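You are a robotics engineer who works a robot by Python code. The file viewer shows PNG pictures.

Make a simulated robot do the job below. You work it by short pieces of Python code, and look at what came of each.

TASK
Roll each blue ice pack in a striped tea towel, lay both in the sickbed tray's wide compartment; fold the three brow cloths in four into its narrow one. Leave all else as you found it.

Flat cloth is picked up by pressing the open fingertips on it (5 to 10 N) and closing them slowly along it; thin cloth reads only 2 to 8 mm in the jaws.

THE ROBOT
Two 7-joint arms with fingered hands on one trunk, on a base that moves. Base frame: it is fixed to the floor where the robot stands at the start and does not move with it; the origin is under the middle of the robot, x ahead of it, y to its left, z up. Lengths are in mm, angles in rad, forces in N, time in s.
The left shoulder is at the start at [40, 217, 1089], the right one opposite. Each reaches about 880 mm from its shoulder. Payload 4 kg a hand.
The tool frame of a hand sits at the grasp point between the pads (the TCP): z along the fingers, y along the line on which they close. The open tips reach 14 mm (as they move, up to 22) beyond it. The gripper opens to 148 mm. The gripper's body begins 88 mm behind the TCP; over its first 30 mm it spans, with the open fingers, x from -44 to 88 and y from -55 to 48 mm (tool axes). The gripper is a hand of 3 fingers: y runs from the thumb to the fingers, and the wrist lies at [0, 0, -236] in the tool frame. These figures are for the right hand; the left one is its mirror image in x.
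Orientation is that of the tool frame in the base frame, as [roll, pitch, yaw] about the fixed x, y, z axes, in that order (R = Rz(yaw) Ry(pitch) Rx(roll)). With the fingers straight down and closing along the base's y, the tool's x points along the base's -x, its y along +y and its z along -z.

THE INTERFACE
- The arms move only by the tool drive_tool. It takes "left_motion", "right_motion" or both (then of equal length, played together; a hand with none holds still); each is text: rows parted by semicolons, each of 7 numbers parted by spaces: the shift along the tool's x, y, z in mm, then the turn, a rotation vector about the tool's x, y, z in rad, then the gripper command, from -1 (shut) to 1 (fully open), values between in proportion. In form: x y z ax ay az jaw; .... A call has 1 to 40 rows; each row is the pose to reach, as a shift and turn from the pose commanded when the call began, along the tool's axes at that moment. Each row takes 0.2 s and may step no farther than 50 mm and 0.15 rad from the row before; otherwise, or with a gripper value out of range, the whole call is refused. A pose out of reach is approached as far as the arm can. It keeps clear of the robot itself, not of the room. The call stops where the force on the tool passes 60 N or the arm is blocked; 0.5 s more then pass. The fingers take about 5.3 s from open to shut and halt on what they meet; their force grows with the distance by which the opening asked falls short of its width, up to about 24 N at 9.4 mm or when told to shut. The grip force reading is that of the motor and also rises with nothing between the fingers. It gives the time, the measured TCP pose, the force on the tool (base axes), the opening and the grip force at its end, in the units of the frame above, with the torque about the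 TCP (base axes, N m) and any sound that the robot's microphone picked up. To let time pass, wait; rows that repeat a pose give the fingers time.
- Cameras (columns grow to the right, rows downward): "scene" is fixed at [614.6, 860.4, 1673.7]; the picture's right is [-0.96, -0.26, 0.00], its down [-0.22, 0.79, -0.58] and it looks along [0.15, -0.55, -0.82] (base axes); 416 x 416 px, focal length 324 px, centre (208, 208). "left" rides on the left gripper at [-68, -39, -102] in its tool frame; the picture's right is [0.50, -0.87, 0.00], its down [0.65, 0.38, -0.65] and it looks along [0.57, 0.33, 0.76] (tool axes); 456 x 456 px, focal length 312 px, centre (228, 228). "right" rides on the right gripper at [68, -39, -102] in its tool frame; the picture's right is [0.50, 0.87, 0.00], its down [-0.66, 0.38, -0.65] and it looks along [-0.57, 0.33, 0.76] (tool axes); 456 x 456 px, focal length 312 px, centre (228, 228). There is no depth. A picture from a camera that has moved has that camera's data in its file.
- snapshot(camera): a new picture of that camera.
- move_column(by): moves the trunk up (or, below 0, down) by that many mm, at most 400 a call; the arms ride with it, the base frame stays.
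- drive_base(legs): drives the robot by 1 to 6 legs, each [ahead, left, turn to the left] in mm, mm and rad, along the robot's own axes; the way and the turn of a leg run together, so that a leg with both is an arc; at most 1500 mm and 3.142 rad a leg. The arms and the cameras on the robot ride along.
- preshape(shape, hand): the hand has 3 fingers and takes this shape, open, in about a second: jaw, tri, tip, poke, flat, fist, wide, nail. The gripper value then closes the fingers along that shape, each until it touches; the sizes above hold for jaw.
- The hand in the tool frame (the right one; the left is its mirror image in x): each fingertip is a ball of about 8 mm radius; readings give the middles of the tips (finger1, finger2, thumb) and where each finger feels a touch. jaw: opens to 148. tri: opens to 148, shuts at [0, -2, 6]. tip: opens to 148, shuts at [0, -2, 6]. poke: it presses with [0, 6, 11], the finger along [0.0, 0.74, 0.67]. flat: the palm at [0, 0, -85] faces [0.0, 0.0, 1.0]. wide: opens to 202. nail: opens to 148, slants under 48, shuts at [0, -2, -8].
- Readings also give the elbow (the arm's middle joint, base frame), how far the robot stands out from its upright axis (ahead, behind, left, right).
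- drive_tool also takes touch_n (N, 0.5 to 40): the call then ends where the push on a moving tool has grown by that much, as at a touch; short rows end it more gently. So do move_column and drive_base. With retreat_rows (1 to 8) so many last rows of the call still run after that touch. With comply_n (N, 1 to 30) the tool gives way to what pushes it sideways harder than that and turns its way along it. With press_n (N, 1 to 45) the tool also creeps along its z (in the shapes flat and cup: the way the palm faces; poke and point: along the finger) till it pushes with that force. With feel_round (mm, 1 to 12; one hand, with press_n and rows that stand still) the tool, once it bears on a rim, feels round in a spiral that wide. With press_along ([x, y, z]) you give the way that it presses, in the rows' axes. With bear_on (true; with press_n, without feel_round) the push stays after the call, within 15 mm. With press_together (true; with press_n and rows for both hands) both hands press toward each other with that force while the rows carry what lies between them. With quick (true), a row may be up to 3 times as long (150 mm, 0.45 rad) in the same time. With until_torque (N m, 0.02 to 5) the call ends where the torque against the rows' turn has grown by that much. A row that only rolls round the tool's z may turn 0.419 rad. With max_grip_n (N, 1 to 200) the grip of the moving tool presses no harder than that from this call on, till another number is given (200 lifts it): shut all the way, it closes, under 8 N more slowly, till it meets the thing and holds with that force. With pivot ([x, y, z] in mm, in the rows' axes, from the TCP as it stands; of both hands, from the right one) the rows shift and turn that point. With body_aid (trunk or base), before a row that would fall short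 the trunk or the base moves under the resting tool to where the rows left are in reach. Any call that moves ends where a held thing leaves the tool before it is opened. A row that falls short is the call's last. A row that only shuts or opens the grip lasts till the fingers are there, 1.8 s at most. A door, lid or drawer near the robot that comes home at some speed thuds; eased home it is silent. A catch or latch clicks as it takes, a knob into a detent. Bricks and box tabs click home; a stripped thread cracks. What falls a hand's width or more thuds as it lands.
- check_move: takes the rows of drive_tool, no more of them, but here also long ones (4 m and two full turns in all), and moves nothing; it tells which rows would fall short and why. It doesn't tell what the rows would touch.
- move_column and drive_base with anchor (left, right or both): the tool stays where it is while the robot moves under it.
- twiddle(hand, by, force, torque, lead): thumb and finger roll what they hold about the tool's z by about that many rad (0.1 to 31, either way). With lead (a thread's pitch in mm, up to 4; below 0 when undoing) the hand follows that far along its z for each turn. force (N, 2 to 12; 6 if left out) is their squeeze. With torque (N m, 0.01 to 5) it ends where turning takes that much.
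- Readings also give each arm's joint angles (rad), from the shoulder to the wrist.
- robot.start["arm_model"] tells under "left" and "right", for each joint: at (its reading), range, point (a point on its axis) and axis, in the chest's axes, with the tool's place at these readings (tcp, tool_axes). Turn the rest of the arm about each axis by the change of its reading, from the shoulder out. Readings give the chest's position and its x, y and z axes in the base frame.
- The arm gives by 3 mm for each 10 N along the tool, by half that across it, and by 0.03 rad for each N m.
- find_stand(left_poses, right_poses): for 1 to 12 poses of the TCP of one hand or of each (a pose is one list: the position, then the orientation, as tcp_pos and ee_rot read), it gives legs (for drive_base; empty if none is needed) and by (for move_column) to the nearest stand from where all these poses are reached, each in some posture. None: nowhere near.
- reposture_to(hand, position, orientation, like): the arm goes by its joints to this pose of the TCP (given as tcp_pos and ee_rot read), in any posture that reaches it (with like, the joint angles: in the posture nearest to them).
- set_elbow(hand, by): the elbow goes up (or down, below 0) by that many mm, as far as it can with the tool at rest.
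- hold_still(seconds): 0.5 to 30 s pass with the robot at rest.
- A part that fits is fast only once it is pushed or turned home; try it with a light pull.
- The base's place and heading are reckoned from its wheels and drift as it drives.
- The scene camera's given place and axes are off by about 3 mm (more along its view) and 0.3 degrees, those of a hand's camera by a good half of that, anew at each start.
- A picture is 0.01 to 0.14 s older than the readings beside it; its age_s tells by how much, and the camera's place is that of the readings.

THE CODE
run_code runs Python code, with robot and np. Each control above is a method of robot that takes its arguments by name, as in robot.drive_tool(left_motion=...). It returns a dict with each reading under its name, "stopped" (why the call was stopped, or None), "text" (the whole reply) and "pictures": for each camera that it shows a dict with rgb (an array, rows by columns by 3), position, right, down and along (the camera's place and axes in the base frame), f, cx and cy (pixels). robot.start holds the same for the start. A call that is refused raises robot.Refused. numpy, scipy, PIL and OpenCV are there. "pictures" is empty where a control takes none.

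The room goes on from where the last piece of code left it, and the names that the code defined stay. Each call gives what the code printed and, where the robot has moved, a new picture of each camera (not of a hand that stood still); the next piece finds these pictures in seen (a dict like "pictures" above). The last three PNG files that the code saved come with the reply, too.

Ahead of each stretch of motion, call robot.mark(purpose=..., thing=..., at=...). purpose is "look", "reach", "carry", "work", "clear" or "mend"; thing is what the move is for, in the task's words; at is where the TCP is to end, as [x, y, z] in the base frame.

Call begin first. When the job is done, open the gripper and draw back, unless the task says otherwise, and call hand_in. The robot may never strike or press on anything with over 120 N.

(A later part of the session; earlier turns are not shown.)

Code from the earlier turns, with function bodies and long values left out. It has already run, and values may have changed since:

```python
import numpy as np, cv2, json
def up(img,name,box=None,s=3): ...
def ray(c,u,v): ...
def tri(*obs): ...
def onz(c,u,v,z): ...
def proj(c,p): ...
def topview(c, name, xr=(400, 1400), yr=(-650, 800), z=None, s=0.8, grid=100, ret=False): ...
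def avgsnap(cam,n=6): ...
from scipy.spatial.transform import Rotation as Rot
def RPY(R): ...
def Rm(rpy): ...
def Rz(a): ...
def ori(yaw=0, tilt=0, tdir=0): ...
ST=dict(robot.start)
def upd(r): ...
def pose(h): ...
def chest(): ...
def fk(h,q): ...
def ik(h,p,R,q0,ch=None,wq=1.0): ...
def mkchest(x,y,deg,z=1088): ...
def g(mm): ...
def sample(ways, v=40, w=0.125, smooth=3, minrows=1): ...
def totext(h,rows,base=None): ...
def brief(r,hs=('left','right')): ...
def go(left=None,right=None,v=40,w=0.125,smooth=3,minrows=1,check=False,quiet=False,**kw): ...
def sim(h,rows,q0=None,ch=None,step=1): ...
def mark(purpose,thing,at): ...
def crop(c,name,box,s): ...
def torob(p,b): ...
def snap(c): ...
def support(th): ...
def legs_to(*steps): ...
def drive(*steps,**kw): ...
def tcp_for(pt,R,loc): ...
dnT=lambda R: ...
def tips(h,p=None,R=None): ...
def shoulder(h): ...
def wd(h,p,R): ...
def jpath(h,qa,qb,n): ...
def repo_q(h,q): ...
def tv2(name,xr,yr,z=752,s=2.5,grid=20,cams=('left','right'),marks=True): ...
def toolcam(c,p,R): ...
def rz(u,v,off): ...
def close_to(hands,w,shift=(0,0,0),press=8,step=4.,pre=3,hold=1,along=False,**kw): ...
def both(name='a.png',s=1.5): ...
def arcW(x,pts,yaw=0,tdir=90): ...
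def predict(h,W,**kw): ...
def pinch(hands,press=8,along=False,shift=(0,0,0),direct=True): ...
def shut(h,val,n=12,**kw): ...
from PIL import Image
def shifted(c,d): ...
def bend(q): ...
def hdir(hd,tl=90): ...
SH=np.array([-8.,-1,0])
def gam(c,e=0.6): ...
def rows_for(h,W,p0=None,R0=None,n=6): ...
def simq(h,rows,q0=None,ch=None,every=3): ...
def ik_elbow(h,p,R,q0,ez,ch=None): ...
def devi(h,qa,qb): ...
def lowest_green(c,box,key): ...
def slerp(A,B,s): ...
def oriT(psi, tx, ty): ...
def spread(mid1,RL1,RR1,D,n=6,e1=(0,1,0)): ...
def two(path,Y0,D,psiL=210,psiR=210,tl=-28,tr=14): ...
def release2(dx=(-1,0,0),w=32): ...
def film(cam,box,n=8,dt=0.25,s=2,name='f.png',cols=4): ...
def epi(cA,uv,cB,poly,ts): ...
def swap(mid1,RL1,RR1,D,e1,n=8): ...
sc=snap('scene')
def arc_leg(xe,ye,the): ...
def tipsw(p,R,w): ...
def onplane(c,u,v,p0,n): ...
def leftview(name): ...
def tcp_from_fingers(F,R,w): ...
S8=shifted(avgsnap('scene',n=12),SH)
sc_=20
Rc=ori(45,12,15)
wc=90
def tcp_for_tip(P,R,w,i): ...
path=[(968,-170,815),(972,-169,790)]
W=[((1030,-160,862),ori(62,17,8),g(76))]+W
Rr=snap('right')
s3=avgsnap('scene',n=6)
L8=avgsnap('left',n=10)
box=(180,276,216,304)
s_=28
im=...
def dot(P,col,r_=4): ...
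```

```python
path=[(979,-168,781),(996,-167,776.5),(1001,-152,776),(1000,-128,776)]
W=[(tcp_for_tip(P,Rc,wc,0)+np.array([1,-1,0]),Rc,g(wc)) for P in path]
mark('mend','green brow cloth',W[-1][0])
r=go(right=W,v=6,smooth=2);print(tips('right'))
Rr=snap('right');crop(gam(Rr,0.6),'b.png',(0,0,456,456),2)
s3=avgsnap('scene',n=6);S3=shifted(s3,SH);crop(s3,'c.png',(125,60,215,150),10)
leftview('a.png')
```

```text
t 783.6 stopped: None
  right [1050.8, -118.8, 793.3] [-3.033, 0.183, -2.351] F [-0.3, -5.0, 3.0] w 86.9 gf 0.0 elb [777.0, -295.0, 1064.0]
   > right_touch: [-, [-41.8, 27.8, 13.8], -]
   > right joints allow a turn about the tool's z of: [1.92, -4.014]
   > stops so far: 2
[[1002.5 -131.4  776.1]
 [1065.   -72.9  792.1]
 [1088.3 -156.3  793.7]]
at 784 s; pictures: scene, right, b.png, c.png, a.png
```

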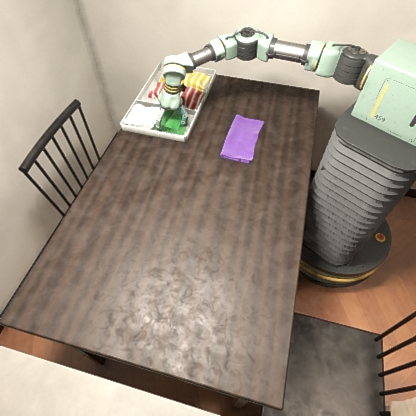

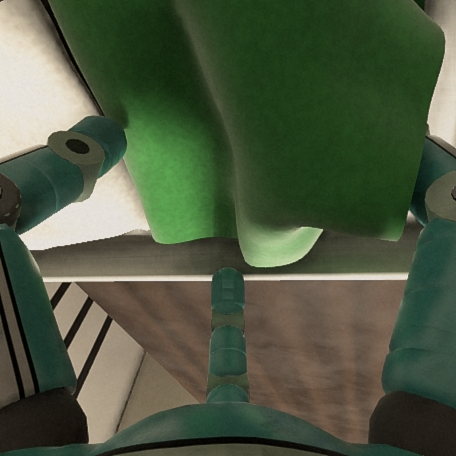

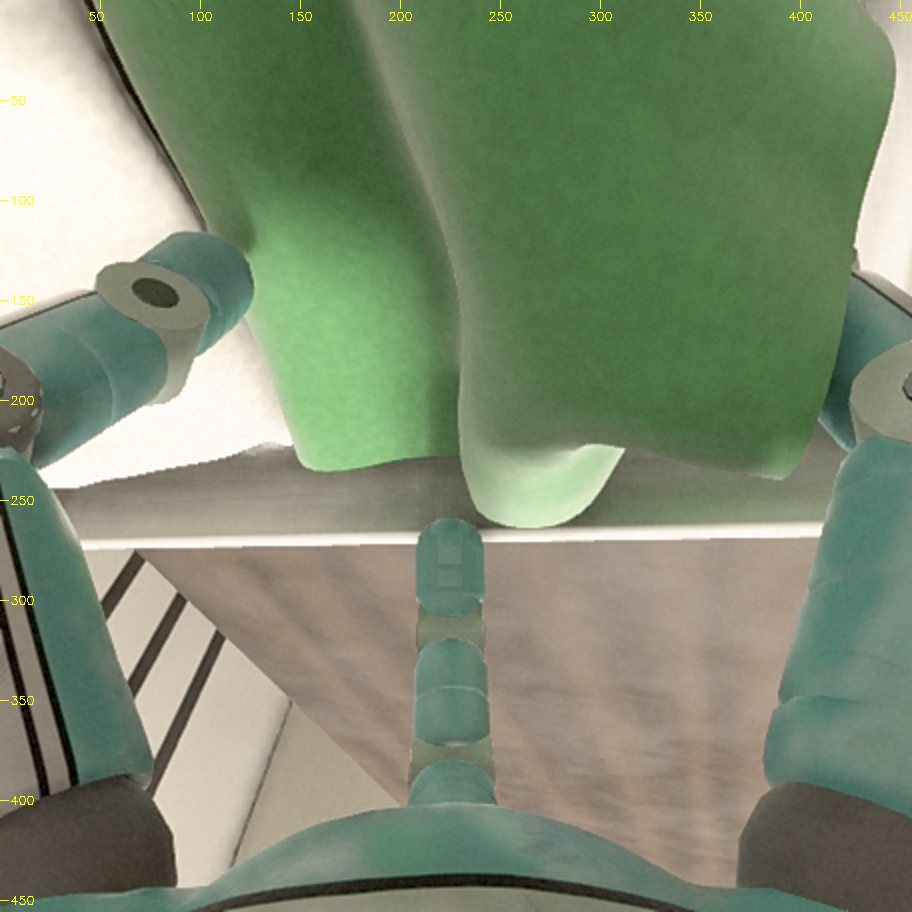

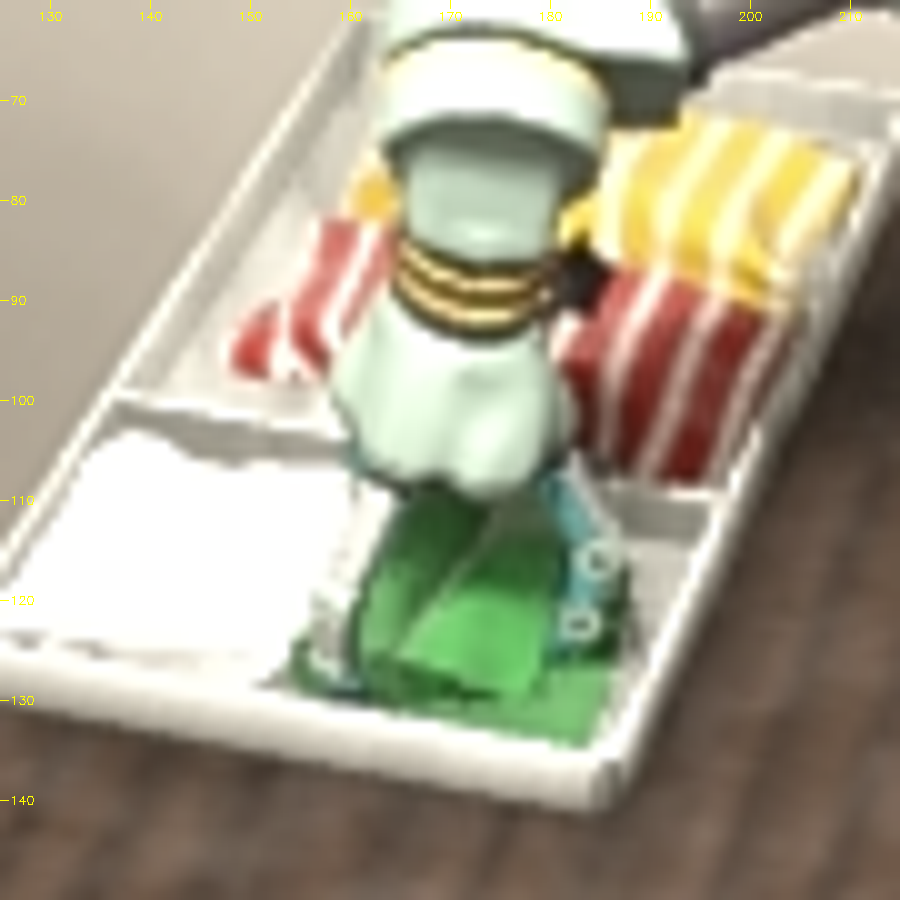

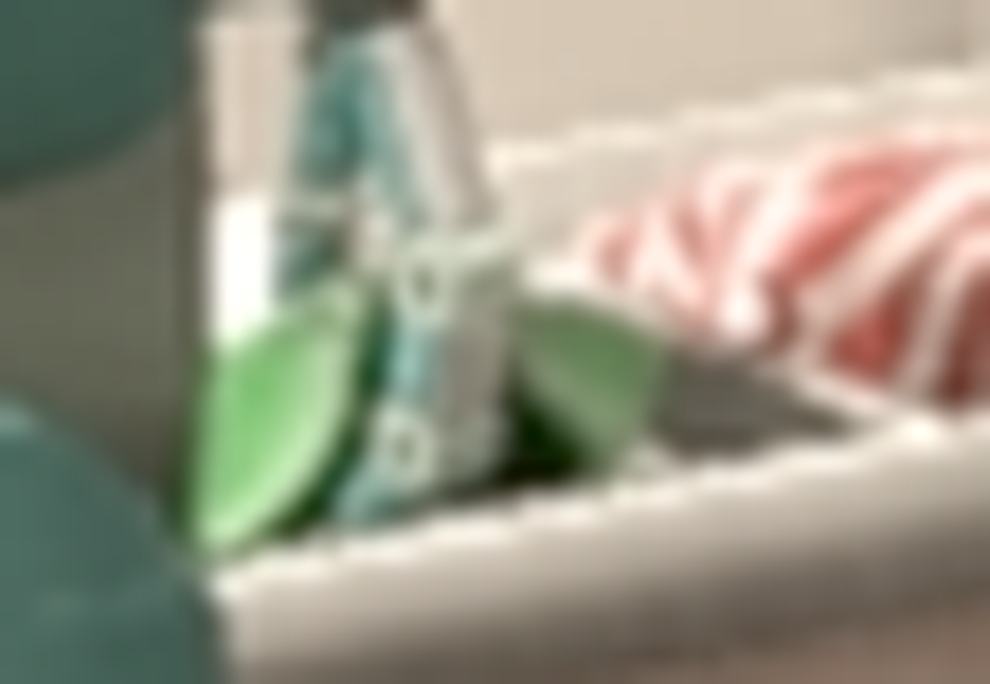

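```python
Rc2=ori(45,22,10)
T=tips('right');print(T)
path=[((1001,-132,777.5),Rc2),((998,-112,777),Rc2),((992,-98,779),Rc2)]
W=[(tcp_for_tip(P,R,wc,0)+np.array([1,-1,0]),R,g(wc)) for P,R in path]
print([tipsw(w_[0],w_[1],wc).tolist() for w_ in W])
mark('mend','green brow cloth',W[-1][0])
r=go(right=W,v=6,w=0.06,smooth=1);print(tips('right'))
Rr=snap('right');crop(gam(Rr,0.6),'b.png',(0,0,456,456),2)
s3=avgsnap('scene',n=6);S3=shifted(s3,SH);crop(s3,'c.png',(115,60,215,150),10)
leftview('a.png')
```

```text
[[1002.5 -131.4  776.1]
 [1065.   -72.9  792.1]
 [1088.3 -156.3  793.7]]
[[[1002.0, -133.0, 777.5], [1061.5, -69.0, 805.6], [1084.7, -157.8, 808.6]], [[999.0, -113.0, 777.0], [1058.5, -49.0, 805.1], [1081.7, -137.8, 808.1]], [[993.0, -99.0, 779.0], [1052.5, -35.0, 807.1], [1075.7, -123.8, 810.1]]]
t 786.8 stopped: None
  right [1037.7, -83.8, 803.9] [-2.916, 0.304, -2.318] F [-0.4, -1.3, -0.9] w 90.2 gf 0.0 elb [774.0, -314.0, 1066.0]
   > right joints allow a turn about the tool's z of: [1.571, -4.538]
   > stops so far: 2
[[ 993.   -96.4  778.9]
 [1052.2  -31.7  806.3]
 [1074.8 -121.2  810.2]]
at 787 s; pictures: scene, right, b.png, c.png, a.png
```

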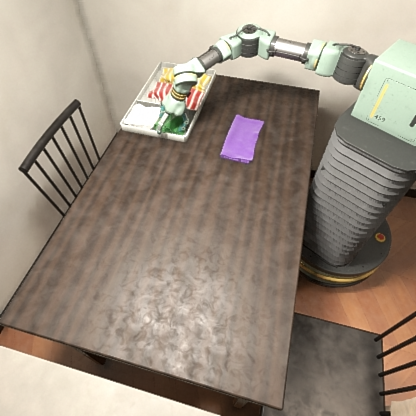

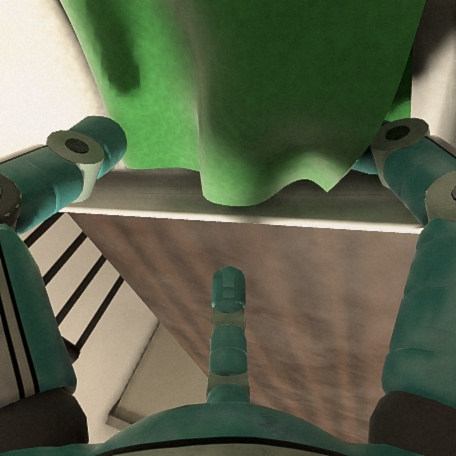

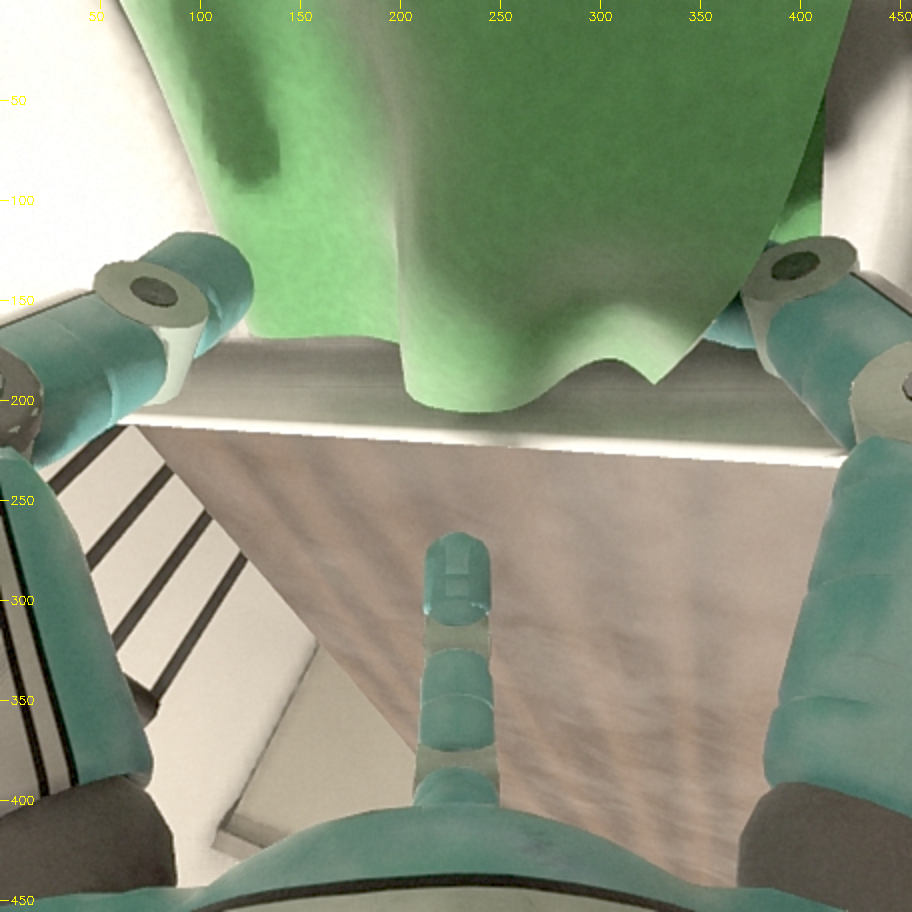

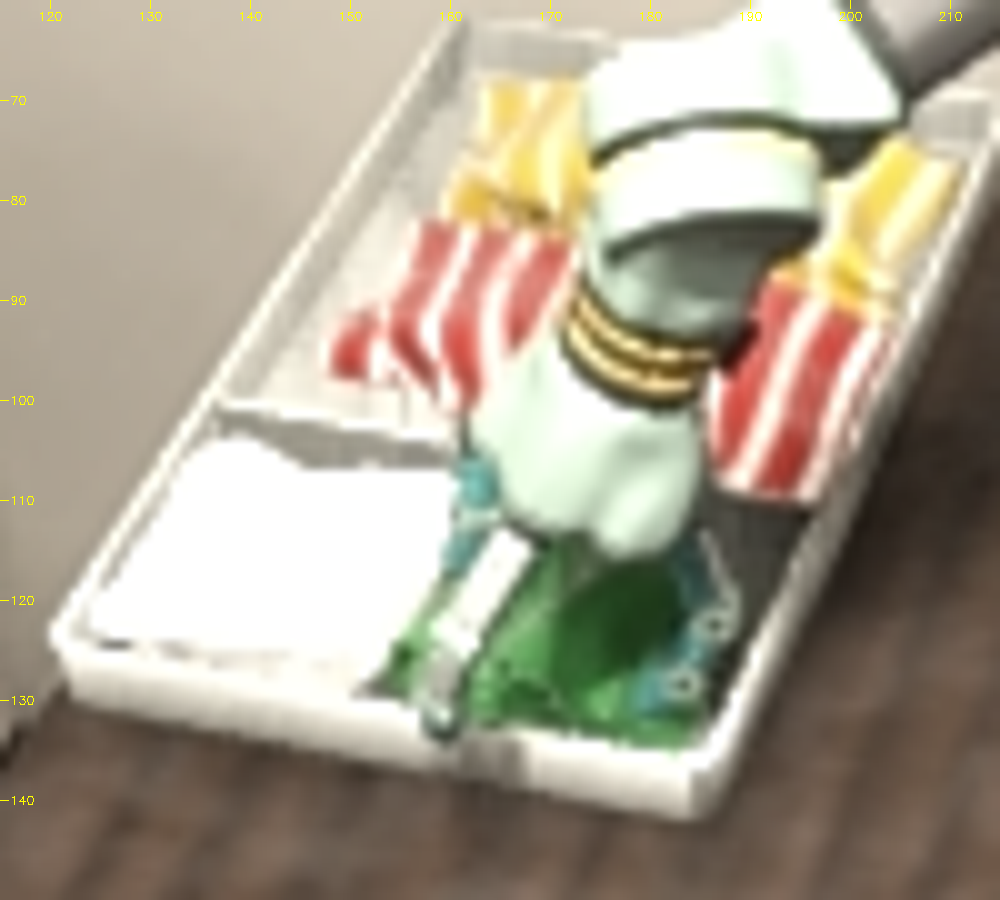

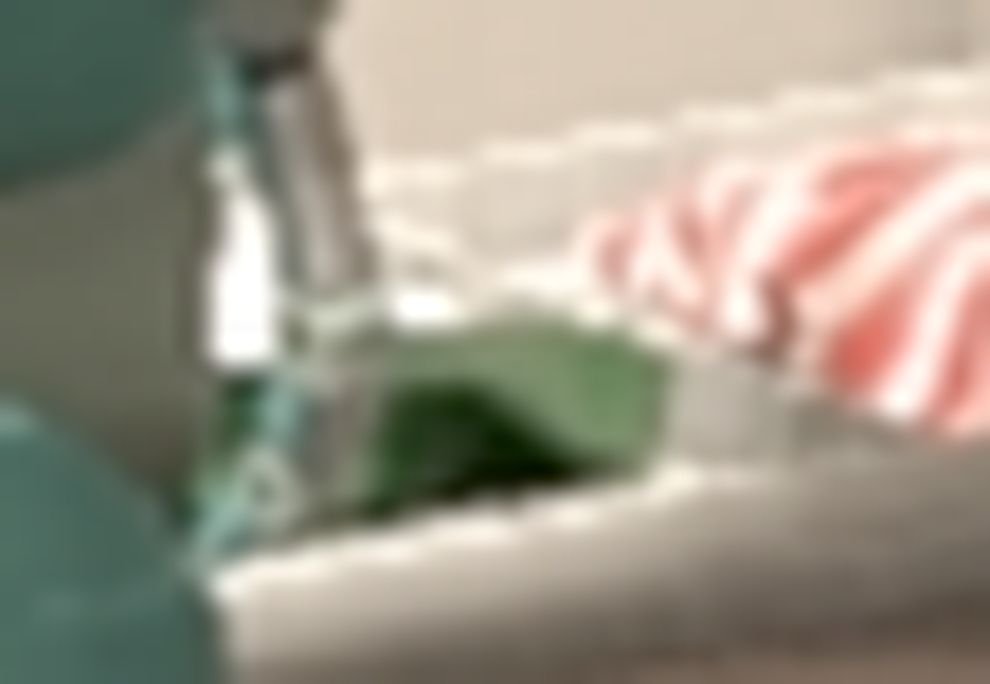

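```python
path=[((984,-94,784),Rc2),((974,-93,795),Rc2),((962,-95,812),Rc2)]
W=[(tcp_for_tip(P,R,wc,0),R,g(wc)) for P,R in path]
mark('clear','green brow cloth',(1010,-140,880))
r=go(right=W,v=6,w=0.06,smooth=1)
r=go(right=[((1005,-100,862),ori(40,16,10),g(86)),((1015,-135,880),ori(35,8,10),g(80))],v=18,smooth=2)
Rr=snap('right');crop(gam(Rr,0.6),'b.png',(0,0,456,456),2)
S8=shifted(avgsnap('scene',n=8),SH);crop(S8,'c.png',(115,60,215,150),10)
leftview('a.png')
```

```text
t 788.8 stopped: None
  right [1007.3, -82.1, 836.5] [-2.911, 0.311, -2.316] F [0.5, -0.2, -0.9] w 90.2 gf 0.0 elb [769.0, -336.0, 1072.0]
   > right joints allow a turn about the tool's z of: [1.396, -4.538]
   > stops so far: 2
t 790.4 stopped: None
  right [1015.1, -135.3, 879.9] [-3.086, 0.129, -2.531] F [-0.6, -0.2, -0.4] w 79.9 gf 0.0 elb [771.0, -327.0, 1087.0]
   > right joints allow a turn about the tool's z of: [1.745, -4.189]
   > stops so far: 2
at 790 s; pictures: scene, right, b.png, c.png, a.png
```

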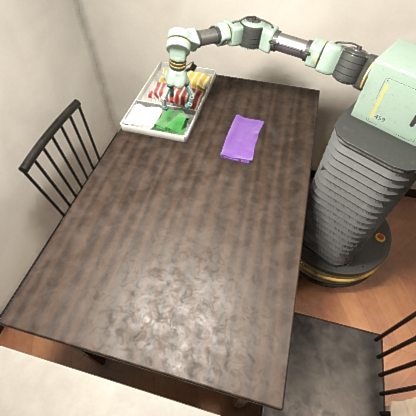

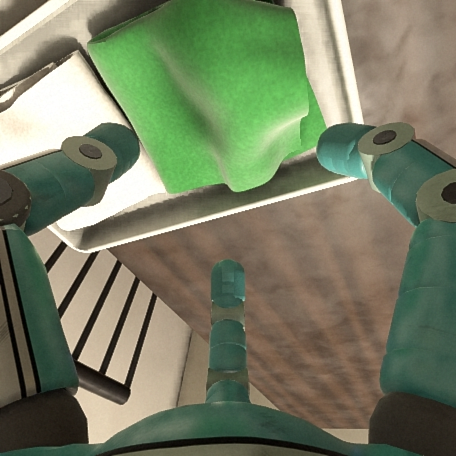

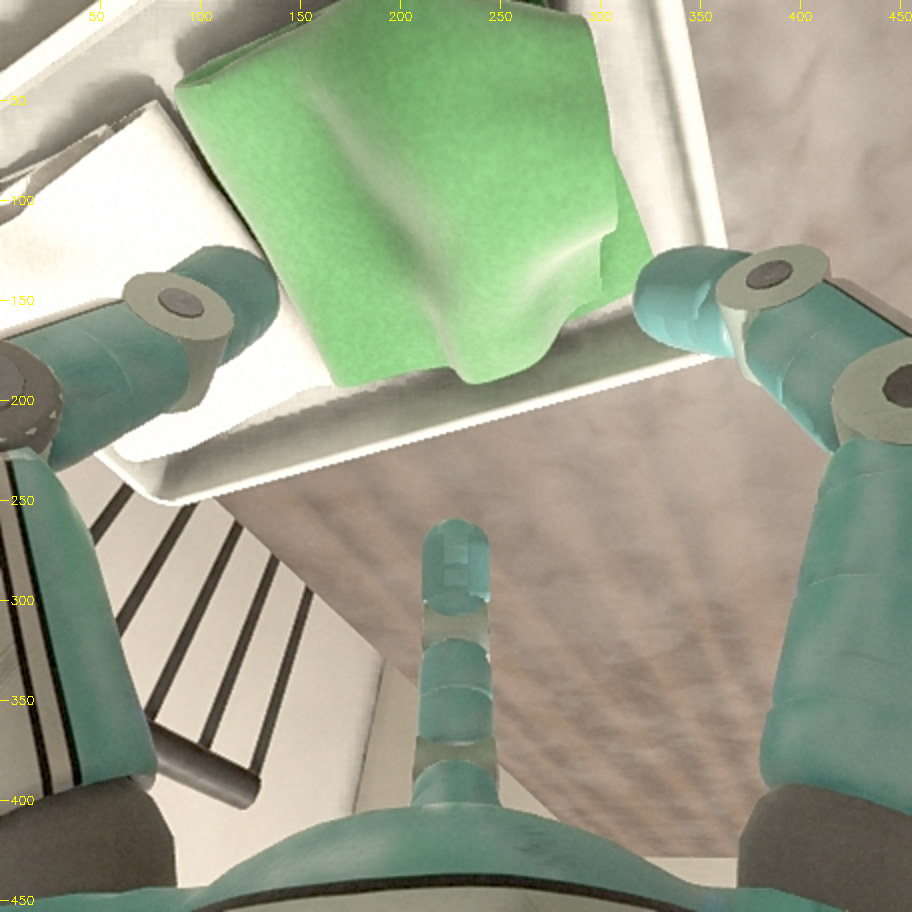

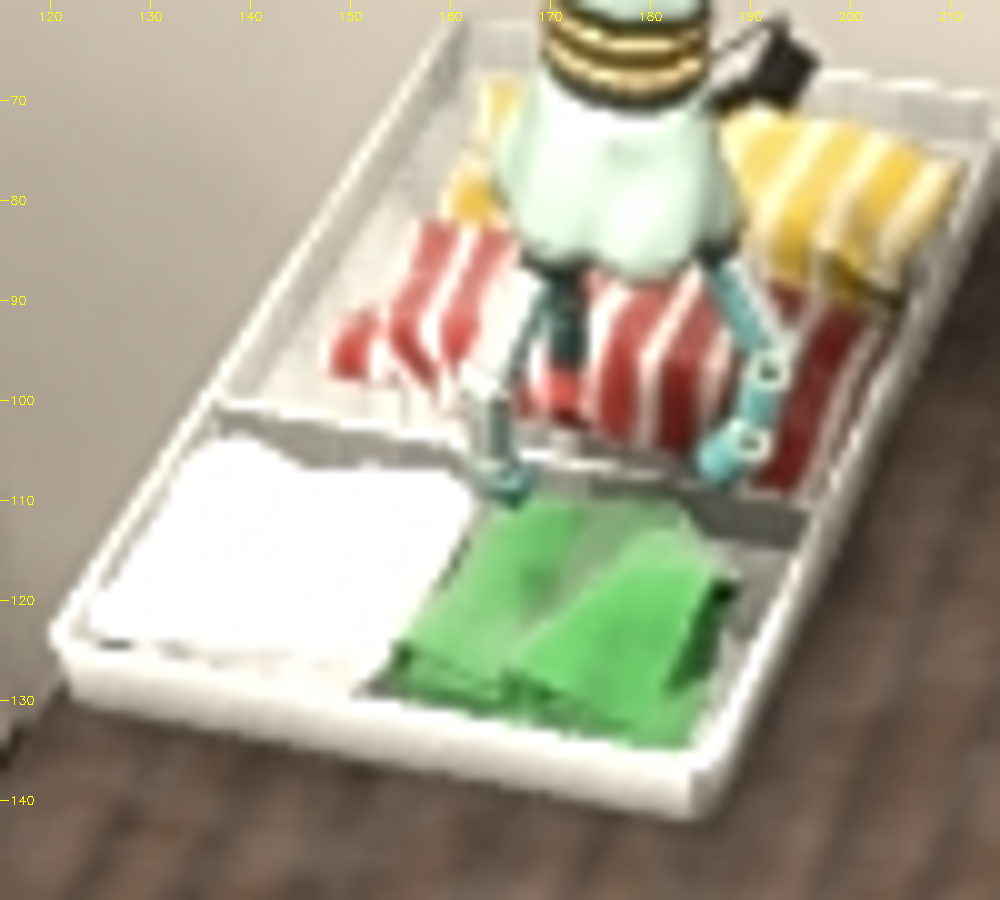

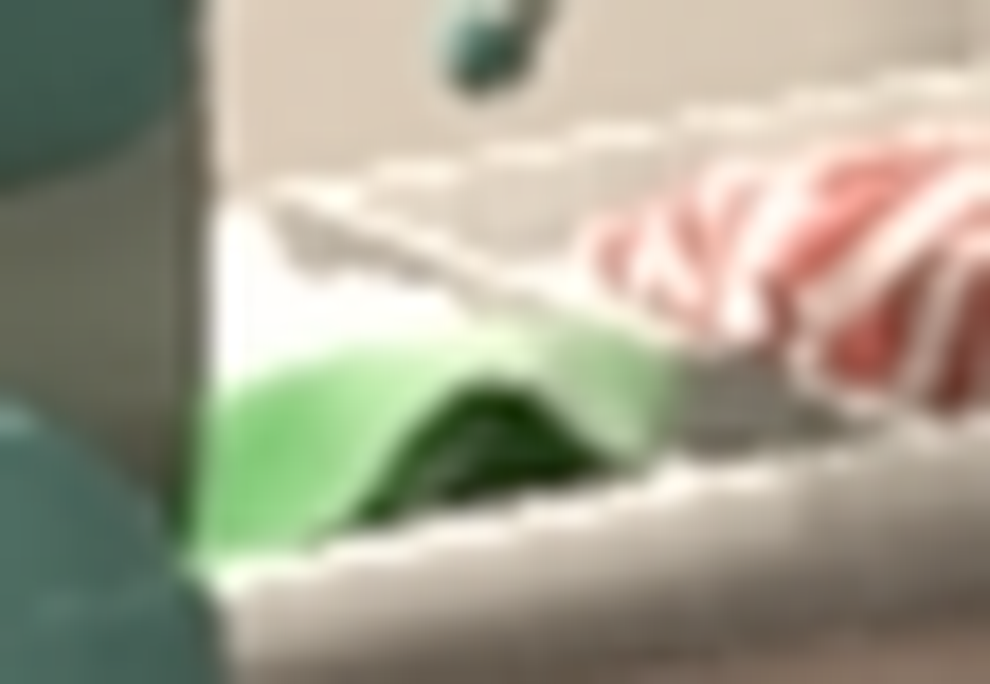

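```python
tv2('a.png',(930,1270),(-260,-40),z=772,s=2.7,grid=20,cams=(gam(Rr,0.7),gam(S8,0.9)),marks=False)
a=topview(gam(shifted(sc,SH),1.6),None,xr=(900,1300),yr=(-600,-20),z=785,s=1.6,grid=50,ret=True)
b=topview(gam(S8,1.6),None,xr=(900,1300),yr=(-600,-20),z=785,s=1.6,grid=50,ret=True)
Image.fromarray(np.concatenate([a,b],0)).save('b.png')
print(ST['left_elbow'])
```

```text
[-204.0, 216.0, 1160.0]
at 790 s; pictures: a.png, b.png
```

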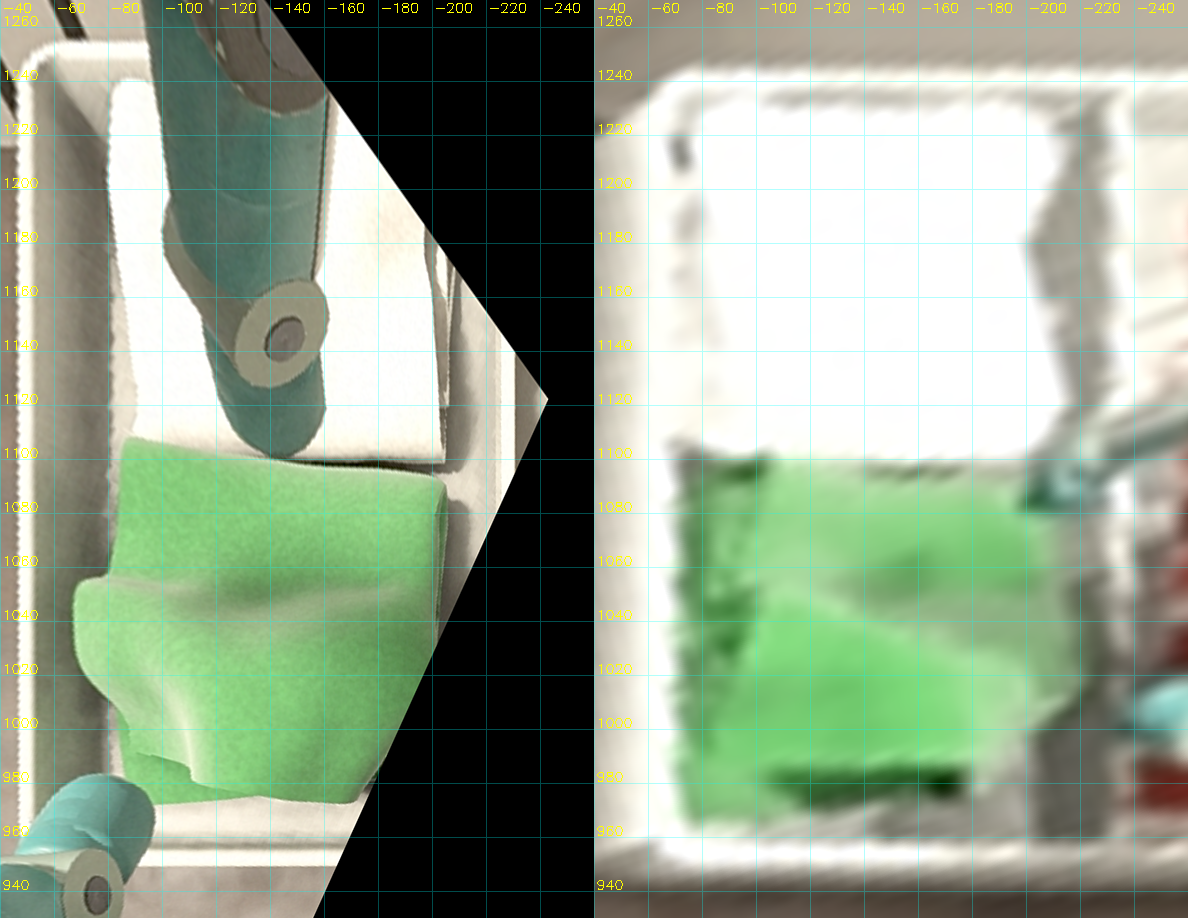

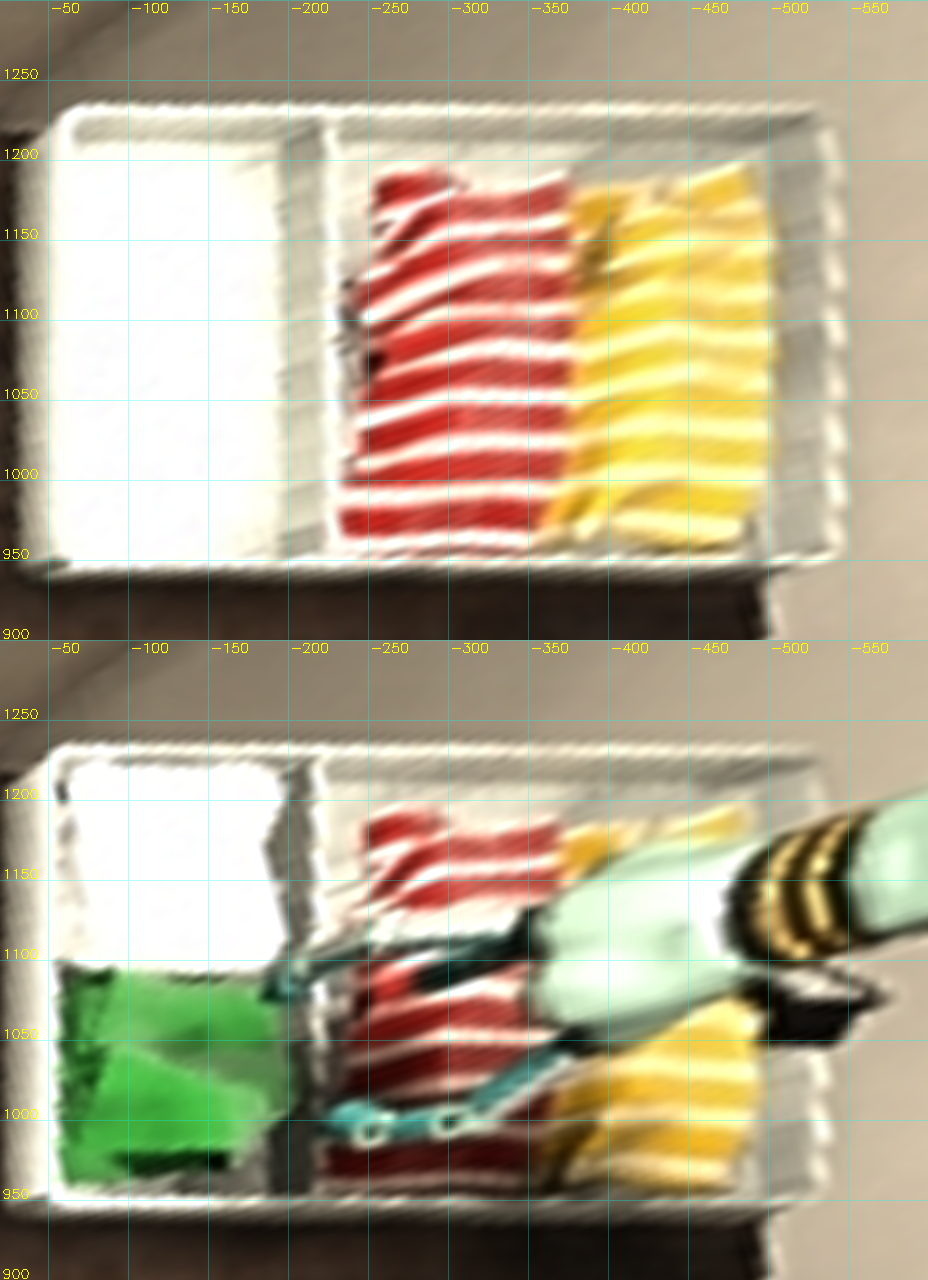

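```python
def Ry(d): return Rot.from_rotvec([0,np.radians(d),0]).as_matrix()
def lay(psi,along,reach): return Ry(-reach)@ori(psi,along,90)
print(lay(60,30,20)[:,2])
for psi in (150,30,270):
  for t in (30,):
    print('psi',psi,'tilt',t)
    Rp=ori(psi-2,t,178)
    Wl=[((880,-140,880),ori((psi+35)/2,10,180)),((728,-143,810),Rp),((728,-143,772),Rp),((728,-143,915),Rp),((900,-148,930),ori(psi-45,t,135)),((1040,-148,930),lay(psi-90,t,20)),((1185,-148,905),lay(psi-90,t,45)),((1075,-148,800),lay(psi-90,t,15))]
    q=np.array(ST['right_joint angles']);p0,R0=pose('right')
    for w_ in Wl:
        rows=rows_for('right',[w_],p0,R0);q=simq('right',rows,q,None,every=0);q,e,pts_=ik('right',rows[-1][0],rows[-1][1],q)
        print(' ',w_[0],'err %.1f'%e,q.round(2).tolist(),pts_[3].round().tolist(),'cam',(np.array(w_[0])+w_[1]@np.array([68,-39,-102.])).round().tolist());p0,R0=rows[-1]
topview(S8,'c.png',xr=(640,830),yr=(-300,20),z=756,s=4,grid=20)
```

```text
[ 0.29619813  0.5        -0.81379768]
psi 150 tilt 30
  (880, -140, 880) err 0.0 [2.0, 1.48, -1.88, 1.47, -2.18, 2.22, 0.26] [763.0, -368.0, 1077.0] cam [939.0, -206.0, 973.0]
  (728, -143, 810) err 0.0 [1.87, 1.61, -2.01, 1.83, -1.72, 1.9, -0.34] [748.0, -406.0, 1052.0] cam [847.0, -147.0, 859.0]
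  (728, -143, 772) err 0.0 [1.81, 1.58, -2.08, 1.81, -1.66, 1.74, -0.33] [751.0, -399.0, 1051.0] cam [847.0, -147.0, 821.0]
  (728, -143, 915) err 0.0 [2.02, 1.6, -1.81, 1.82, -1.88, 2.35, -0.44] [749.0, -403.0, 1062.0] cam [847.0, -147.0, 964.0]
  (900, -148, 930) err 0.0 [2.03, 1.53, -1.79, 1.16, -1.94, 2.28, -0.26] [757.0, -384.0, 1074.0] cam [984.0, -232.0, 979.0]
  (1040, -148, 930) err 0.0 [2.08, 1.64, -1.8, 1.26, -1.91, 1.47, 0.69] [743.0, -415.0, 1056.0] cam [1023.0, -267.0, 976.0]
  (1185, -148, 905) err 0.0 [1.72, 1.41, -1.85, 0.7, -1.24, 0.76, 0.26] [771.0, -339.0, 1065.0] cam [1150.0, -267.0, 940.0]
  (1075, -148, 800) err 0.0 [1.65, 1.47, -1.95, 0.87, -1.21, 1.08, 0.42] [765.0, -360.0, 1054.0] cam [1062.0, -267.0, 847.0]
psi 30 tilt 30
  (880, -140, 880) err 0.0 [1.95, 1.48, -1.82, 1.47, -2.19, 2.23, 1.31] [763.0, -368.0, 1076.0] cam [862.0, -209.0, 987.0]
  (728, -143, 810) err 0.0 [1.81, 1.6, -1.95, 1.83, -1.72, 1.9, 1.75] [748.0, -406.0, 1053.0] cam [743.0, -211.0, 918.0]
  (728, -143, 772) err 0.0 [1.75, 1.58, -2.02, 1.81, -1.66, 1.74, 1.77] [751.0, -399.0, 1051.0] cam [743.0, -211.0, 880.0]
  (728, -143, 915) err 0.0 [1.95, 1.6, -1.75, 1.82, -1.87, 2.35, 1.66] [749.0, -403.0, 1063.0] cam [743.0, -211.0, 1023.0]
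  (900, -148, 930) err 0.0 [1.97, 1.53, -1.73, 1.16, -1.95, 2.28, 1.84] [757.0, -384.0, 1073.0] cam [864.0, -208.0, 1038.0]
  (1040, -148, 930) err 0.0 [2.01, 1.64, -1.74, 1.26, -1.9, 1.46, 2.79] [743.0, -416.0, 1058.0] cam [939.0, -165.0, 1008.0]
  (1185, -148, 905) err 0.0 [1.68, 1.41, -1.79, 0.7, -1.27, 0.77, 2.36] [771.0, -339.0, 1063.0] cam [1061.0, -165.0, 933.0]
  (1075, -148, 800) err 0.0 [1.6, 1.47, -1.9, 0.86, -1.22, 1.09, 2.52] [765.0, -361.0, 1053.0] cam [982.0, -165.0, 887.0]
psi 270 tilt 30
  (880, -140, 880) err 0.0 [2.03, 1.48, -1.91, 1.47, -2.18, 2.22, -0.78] [763.0, -368.0, 1078.0] cam [975.0, -137.0, 967.0]
  (728, -143, 810) err 0.0 [1.91, 1.61, -2.05, 1.83, -1.72, 1.9, -2.44] [748.0, -406.0, 1052.0] cam [748.0, -76.0, 918.0]
  (728, -143, 772) err 0.0 [1.85, 1.58, -2.12, 1.81, -1.66, 1.74, -2.42] [751.0, -399.0, 1051.0] cam [748.0, -76.0, 880.0]
  (728, -143, 915) err 0.0 [2.05, 1.6, -1.85, 1.82, -1.88, 2.36, -2.53] [749.0, -403.0, 1062.0] cam [748.0, -76.0, 1023.0]
  (900, -148, 930) err 0.0 [2.07, 1.53, -1.83, 1.16, -1.94, 2.27, -2.35] [757.0, -384.0, 1074.0] cam [960.0, -112.0, 1038.0]
  (1040, -148, 930) err 0.0 [2.12, 1.64, -1.83, 1.26, -1.91, 1.47, -1.41] [743.0, -415.0, 1056.0] cam [1067.0, -165.0, 1055.0]
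  (1185, -148, 905) err 0.0 [1.74, 1.41, -1.89, 0.7, -1.23, 0.76, -1.83] [771.0, -339.0, 1066.0] cam [1157.0, -165.0, 1029.0]
  (1075, -148, 800) err 0.0 [1.67, 1.47, -1.99, 0.86, -1.2, 1.08, -1.67] [766.0, -360.0, 1055.0] cam [1113.0, -165.0, 922.0]
at 790 s; pictures: c.png
```

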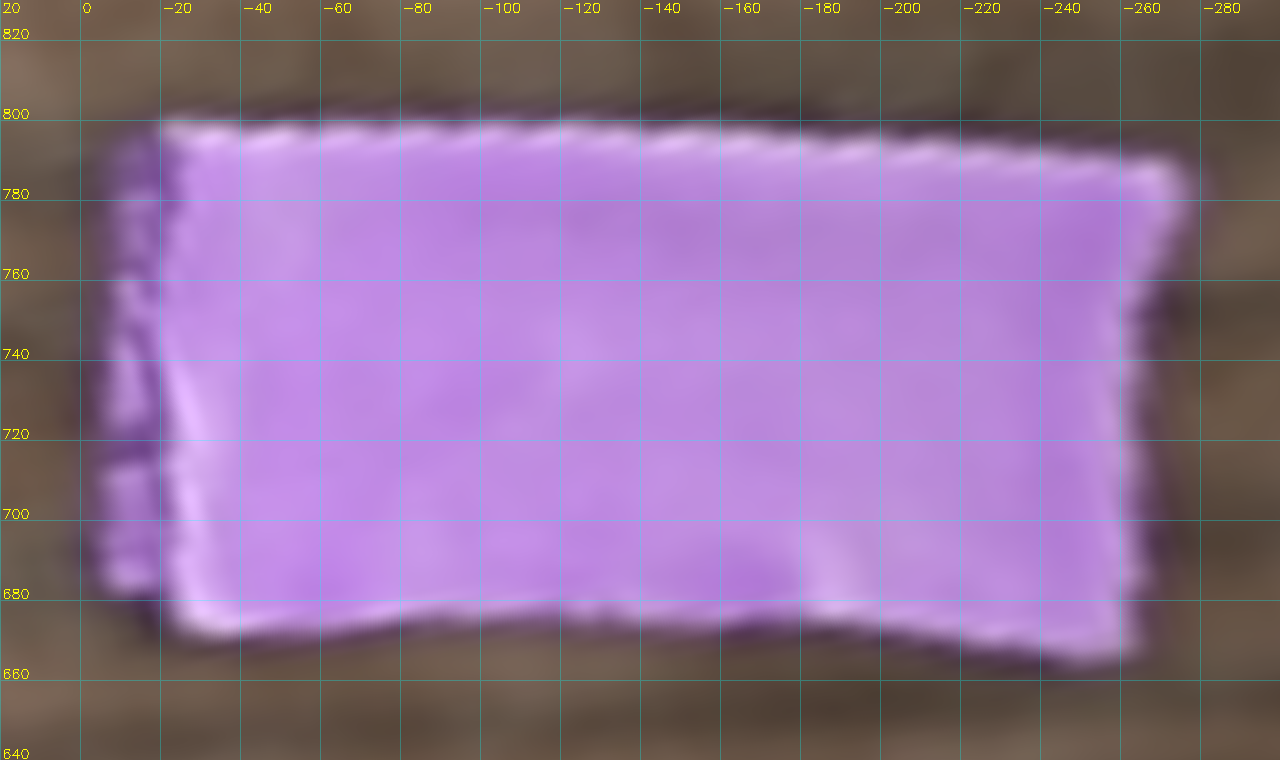

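```python
Rp=ori(148.5,30,178.5);wp=58
def tcp_for_pair(P,R,w,idx): 
    t=tipsw(np.zeros(3),R,w);return np.array(P,float)-t[list(idx)].mean(0)
print(tipsw(np.zeros(3),Rp,wp))
Pp=tcp_for_pair((737,-138,810),Rp,wp,(0,2));print(Pp)
W=[((900,-140,885),ori(85,8,180),g(68)),((770,-139,865),ori(135,24,179),g(60)),(Pp,Rp,g(wp))]
q=simq('right',rows_for('right',W),every=3)
r=go(right=W,v=30,check=True)
```

```text
[[ 12.2 -32.4 -14.4]
 [-35.    0.9  13.3]
 [ 13.9  31.7 -14.4]]
[ 723.95 -137.65  824.4 ]
[999.0, -136.0, 881.0] err 0.0 [1.91, 1.39, -1.82, 1.16, -2.22, 1.93, 1.07] elbow [772.0, -334.0, 1085.0]
[949.0, -138.0, 883.0] err 0.0 [1.97, 1.44, -1.85, 1.29, -2.21, 2.07, 0.71] elbow [767.0, -352.0, 1083.0]
[900.0, -140.0, 885.0] err 0.0 [2.01, 1.46, -1.88, 1.41, -2.21, 2.22, 0.35] elbow [765.0, -360.0, 1081.0]
[844.0, -140.0, 876.0] err 0.0 [2.01, 1.53, -1.89, 1.57, -2.09, 2.21, 0.1] elbow [758.0, -383.0, 1070.0]
[789.0, -139.0, 868.0] err 0.0 [1.99, 1.57, -1.91, 1.7, -1.96, 2.19, -0.16] elbow [753.0, -394.0, 1063.0]
[724.0, -138.0, 824.0] err 0.0 [1.91, 1.6, -2.0, 1.85, -1.73, 1.95, -0.33] elbow [749.0, -403.0, 1054.0]
19 rows: every row is in reach
right fingertips at the last pose, as now bent (base frame): [[740.0, -180.0, 807.0], [680.0, -137.0, 842.0], [743.0, -97.0, 807.0]]
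at 790 s; pictures: scene
```

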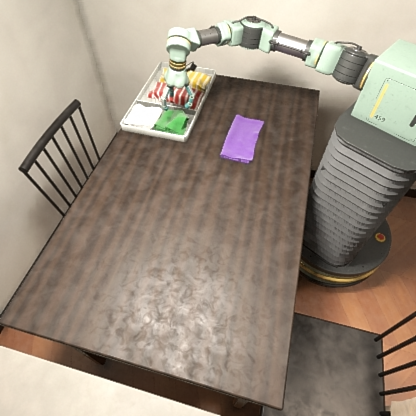

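```python
mark('reach','purple brow cloth',(724,-138,779))
r=go(right=W,v=30);print(tips('right'),ST['right_joint angles'])
Rr=snap('right');crop(gam(Rr,0.8),'b.png',(0,0,456,456),2)
tv2('a.png',(640,830),(-300,20),z=757,s=4,grid=20,cams=(gam(Rr,0.8),),marks=True)
S8=shifted(avgsnap('scene',n=8),SH);crop(S8,'c.png',(115,60,215,150),10)
```

```text
t 795.1 stopped: None
  right [723.7, -137.8, 824.7] [2.861, 0.45, -0.618] F [0.4, 1.1, 1.1] w 57.6 gf 0.0 elb [745.0, -405.0, 1056.0]
   > right joints allow a turn about the tool's z of: [3.316, -2.618]
   > stops so far: 2
[[ 736.6 -169.5  809.6]
 [ 689.  -136.   837.6]
 [ 738.2 -106.1  810. ]] [1.798, 1.609, -1.89, 1.848, -1.728, 1.948, -0.339]
at 795 s; pictures: scene, right, b.png, a.png, c.png
```

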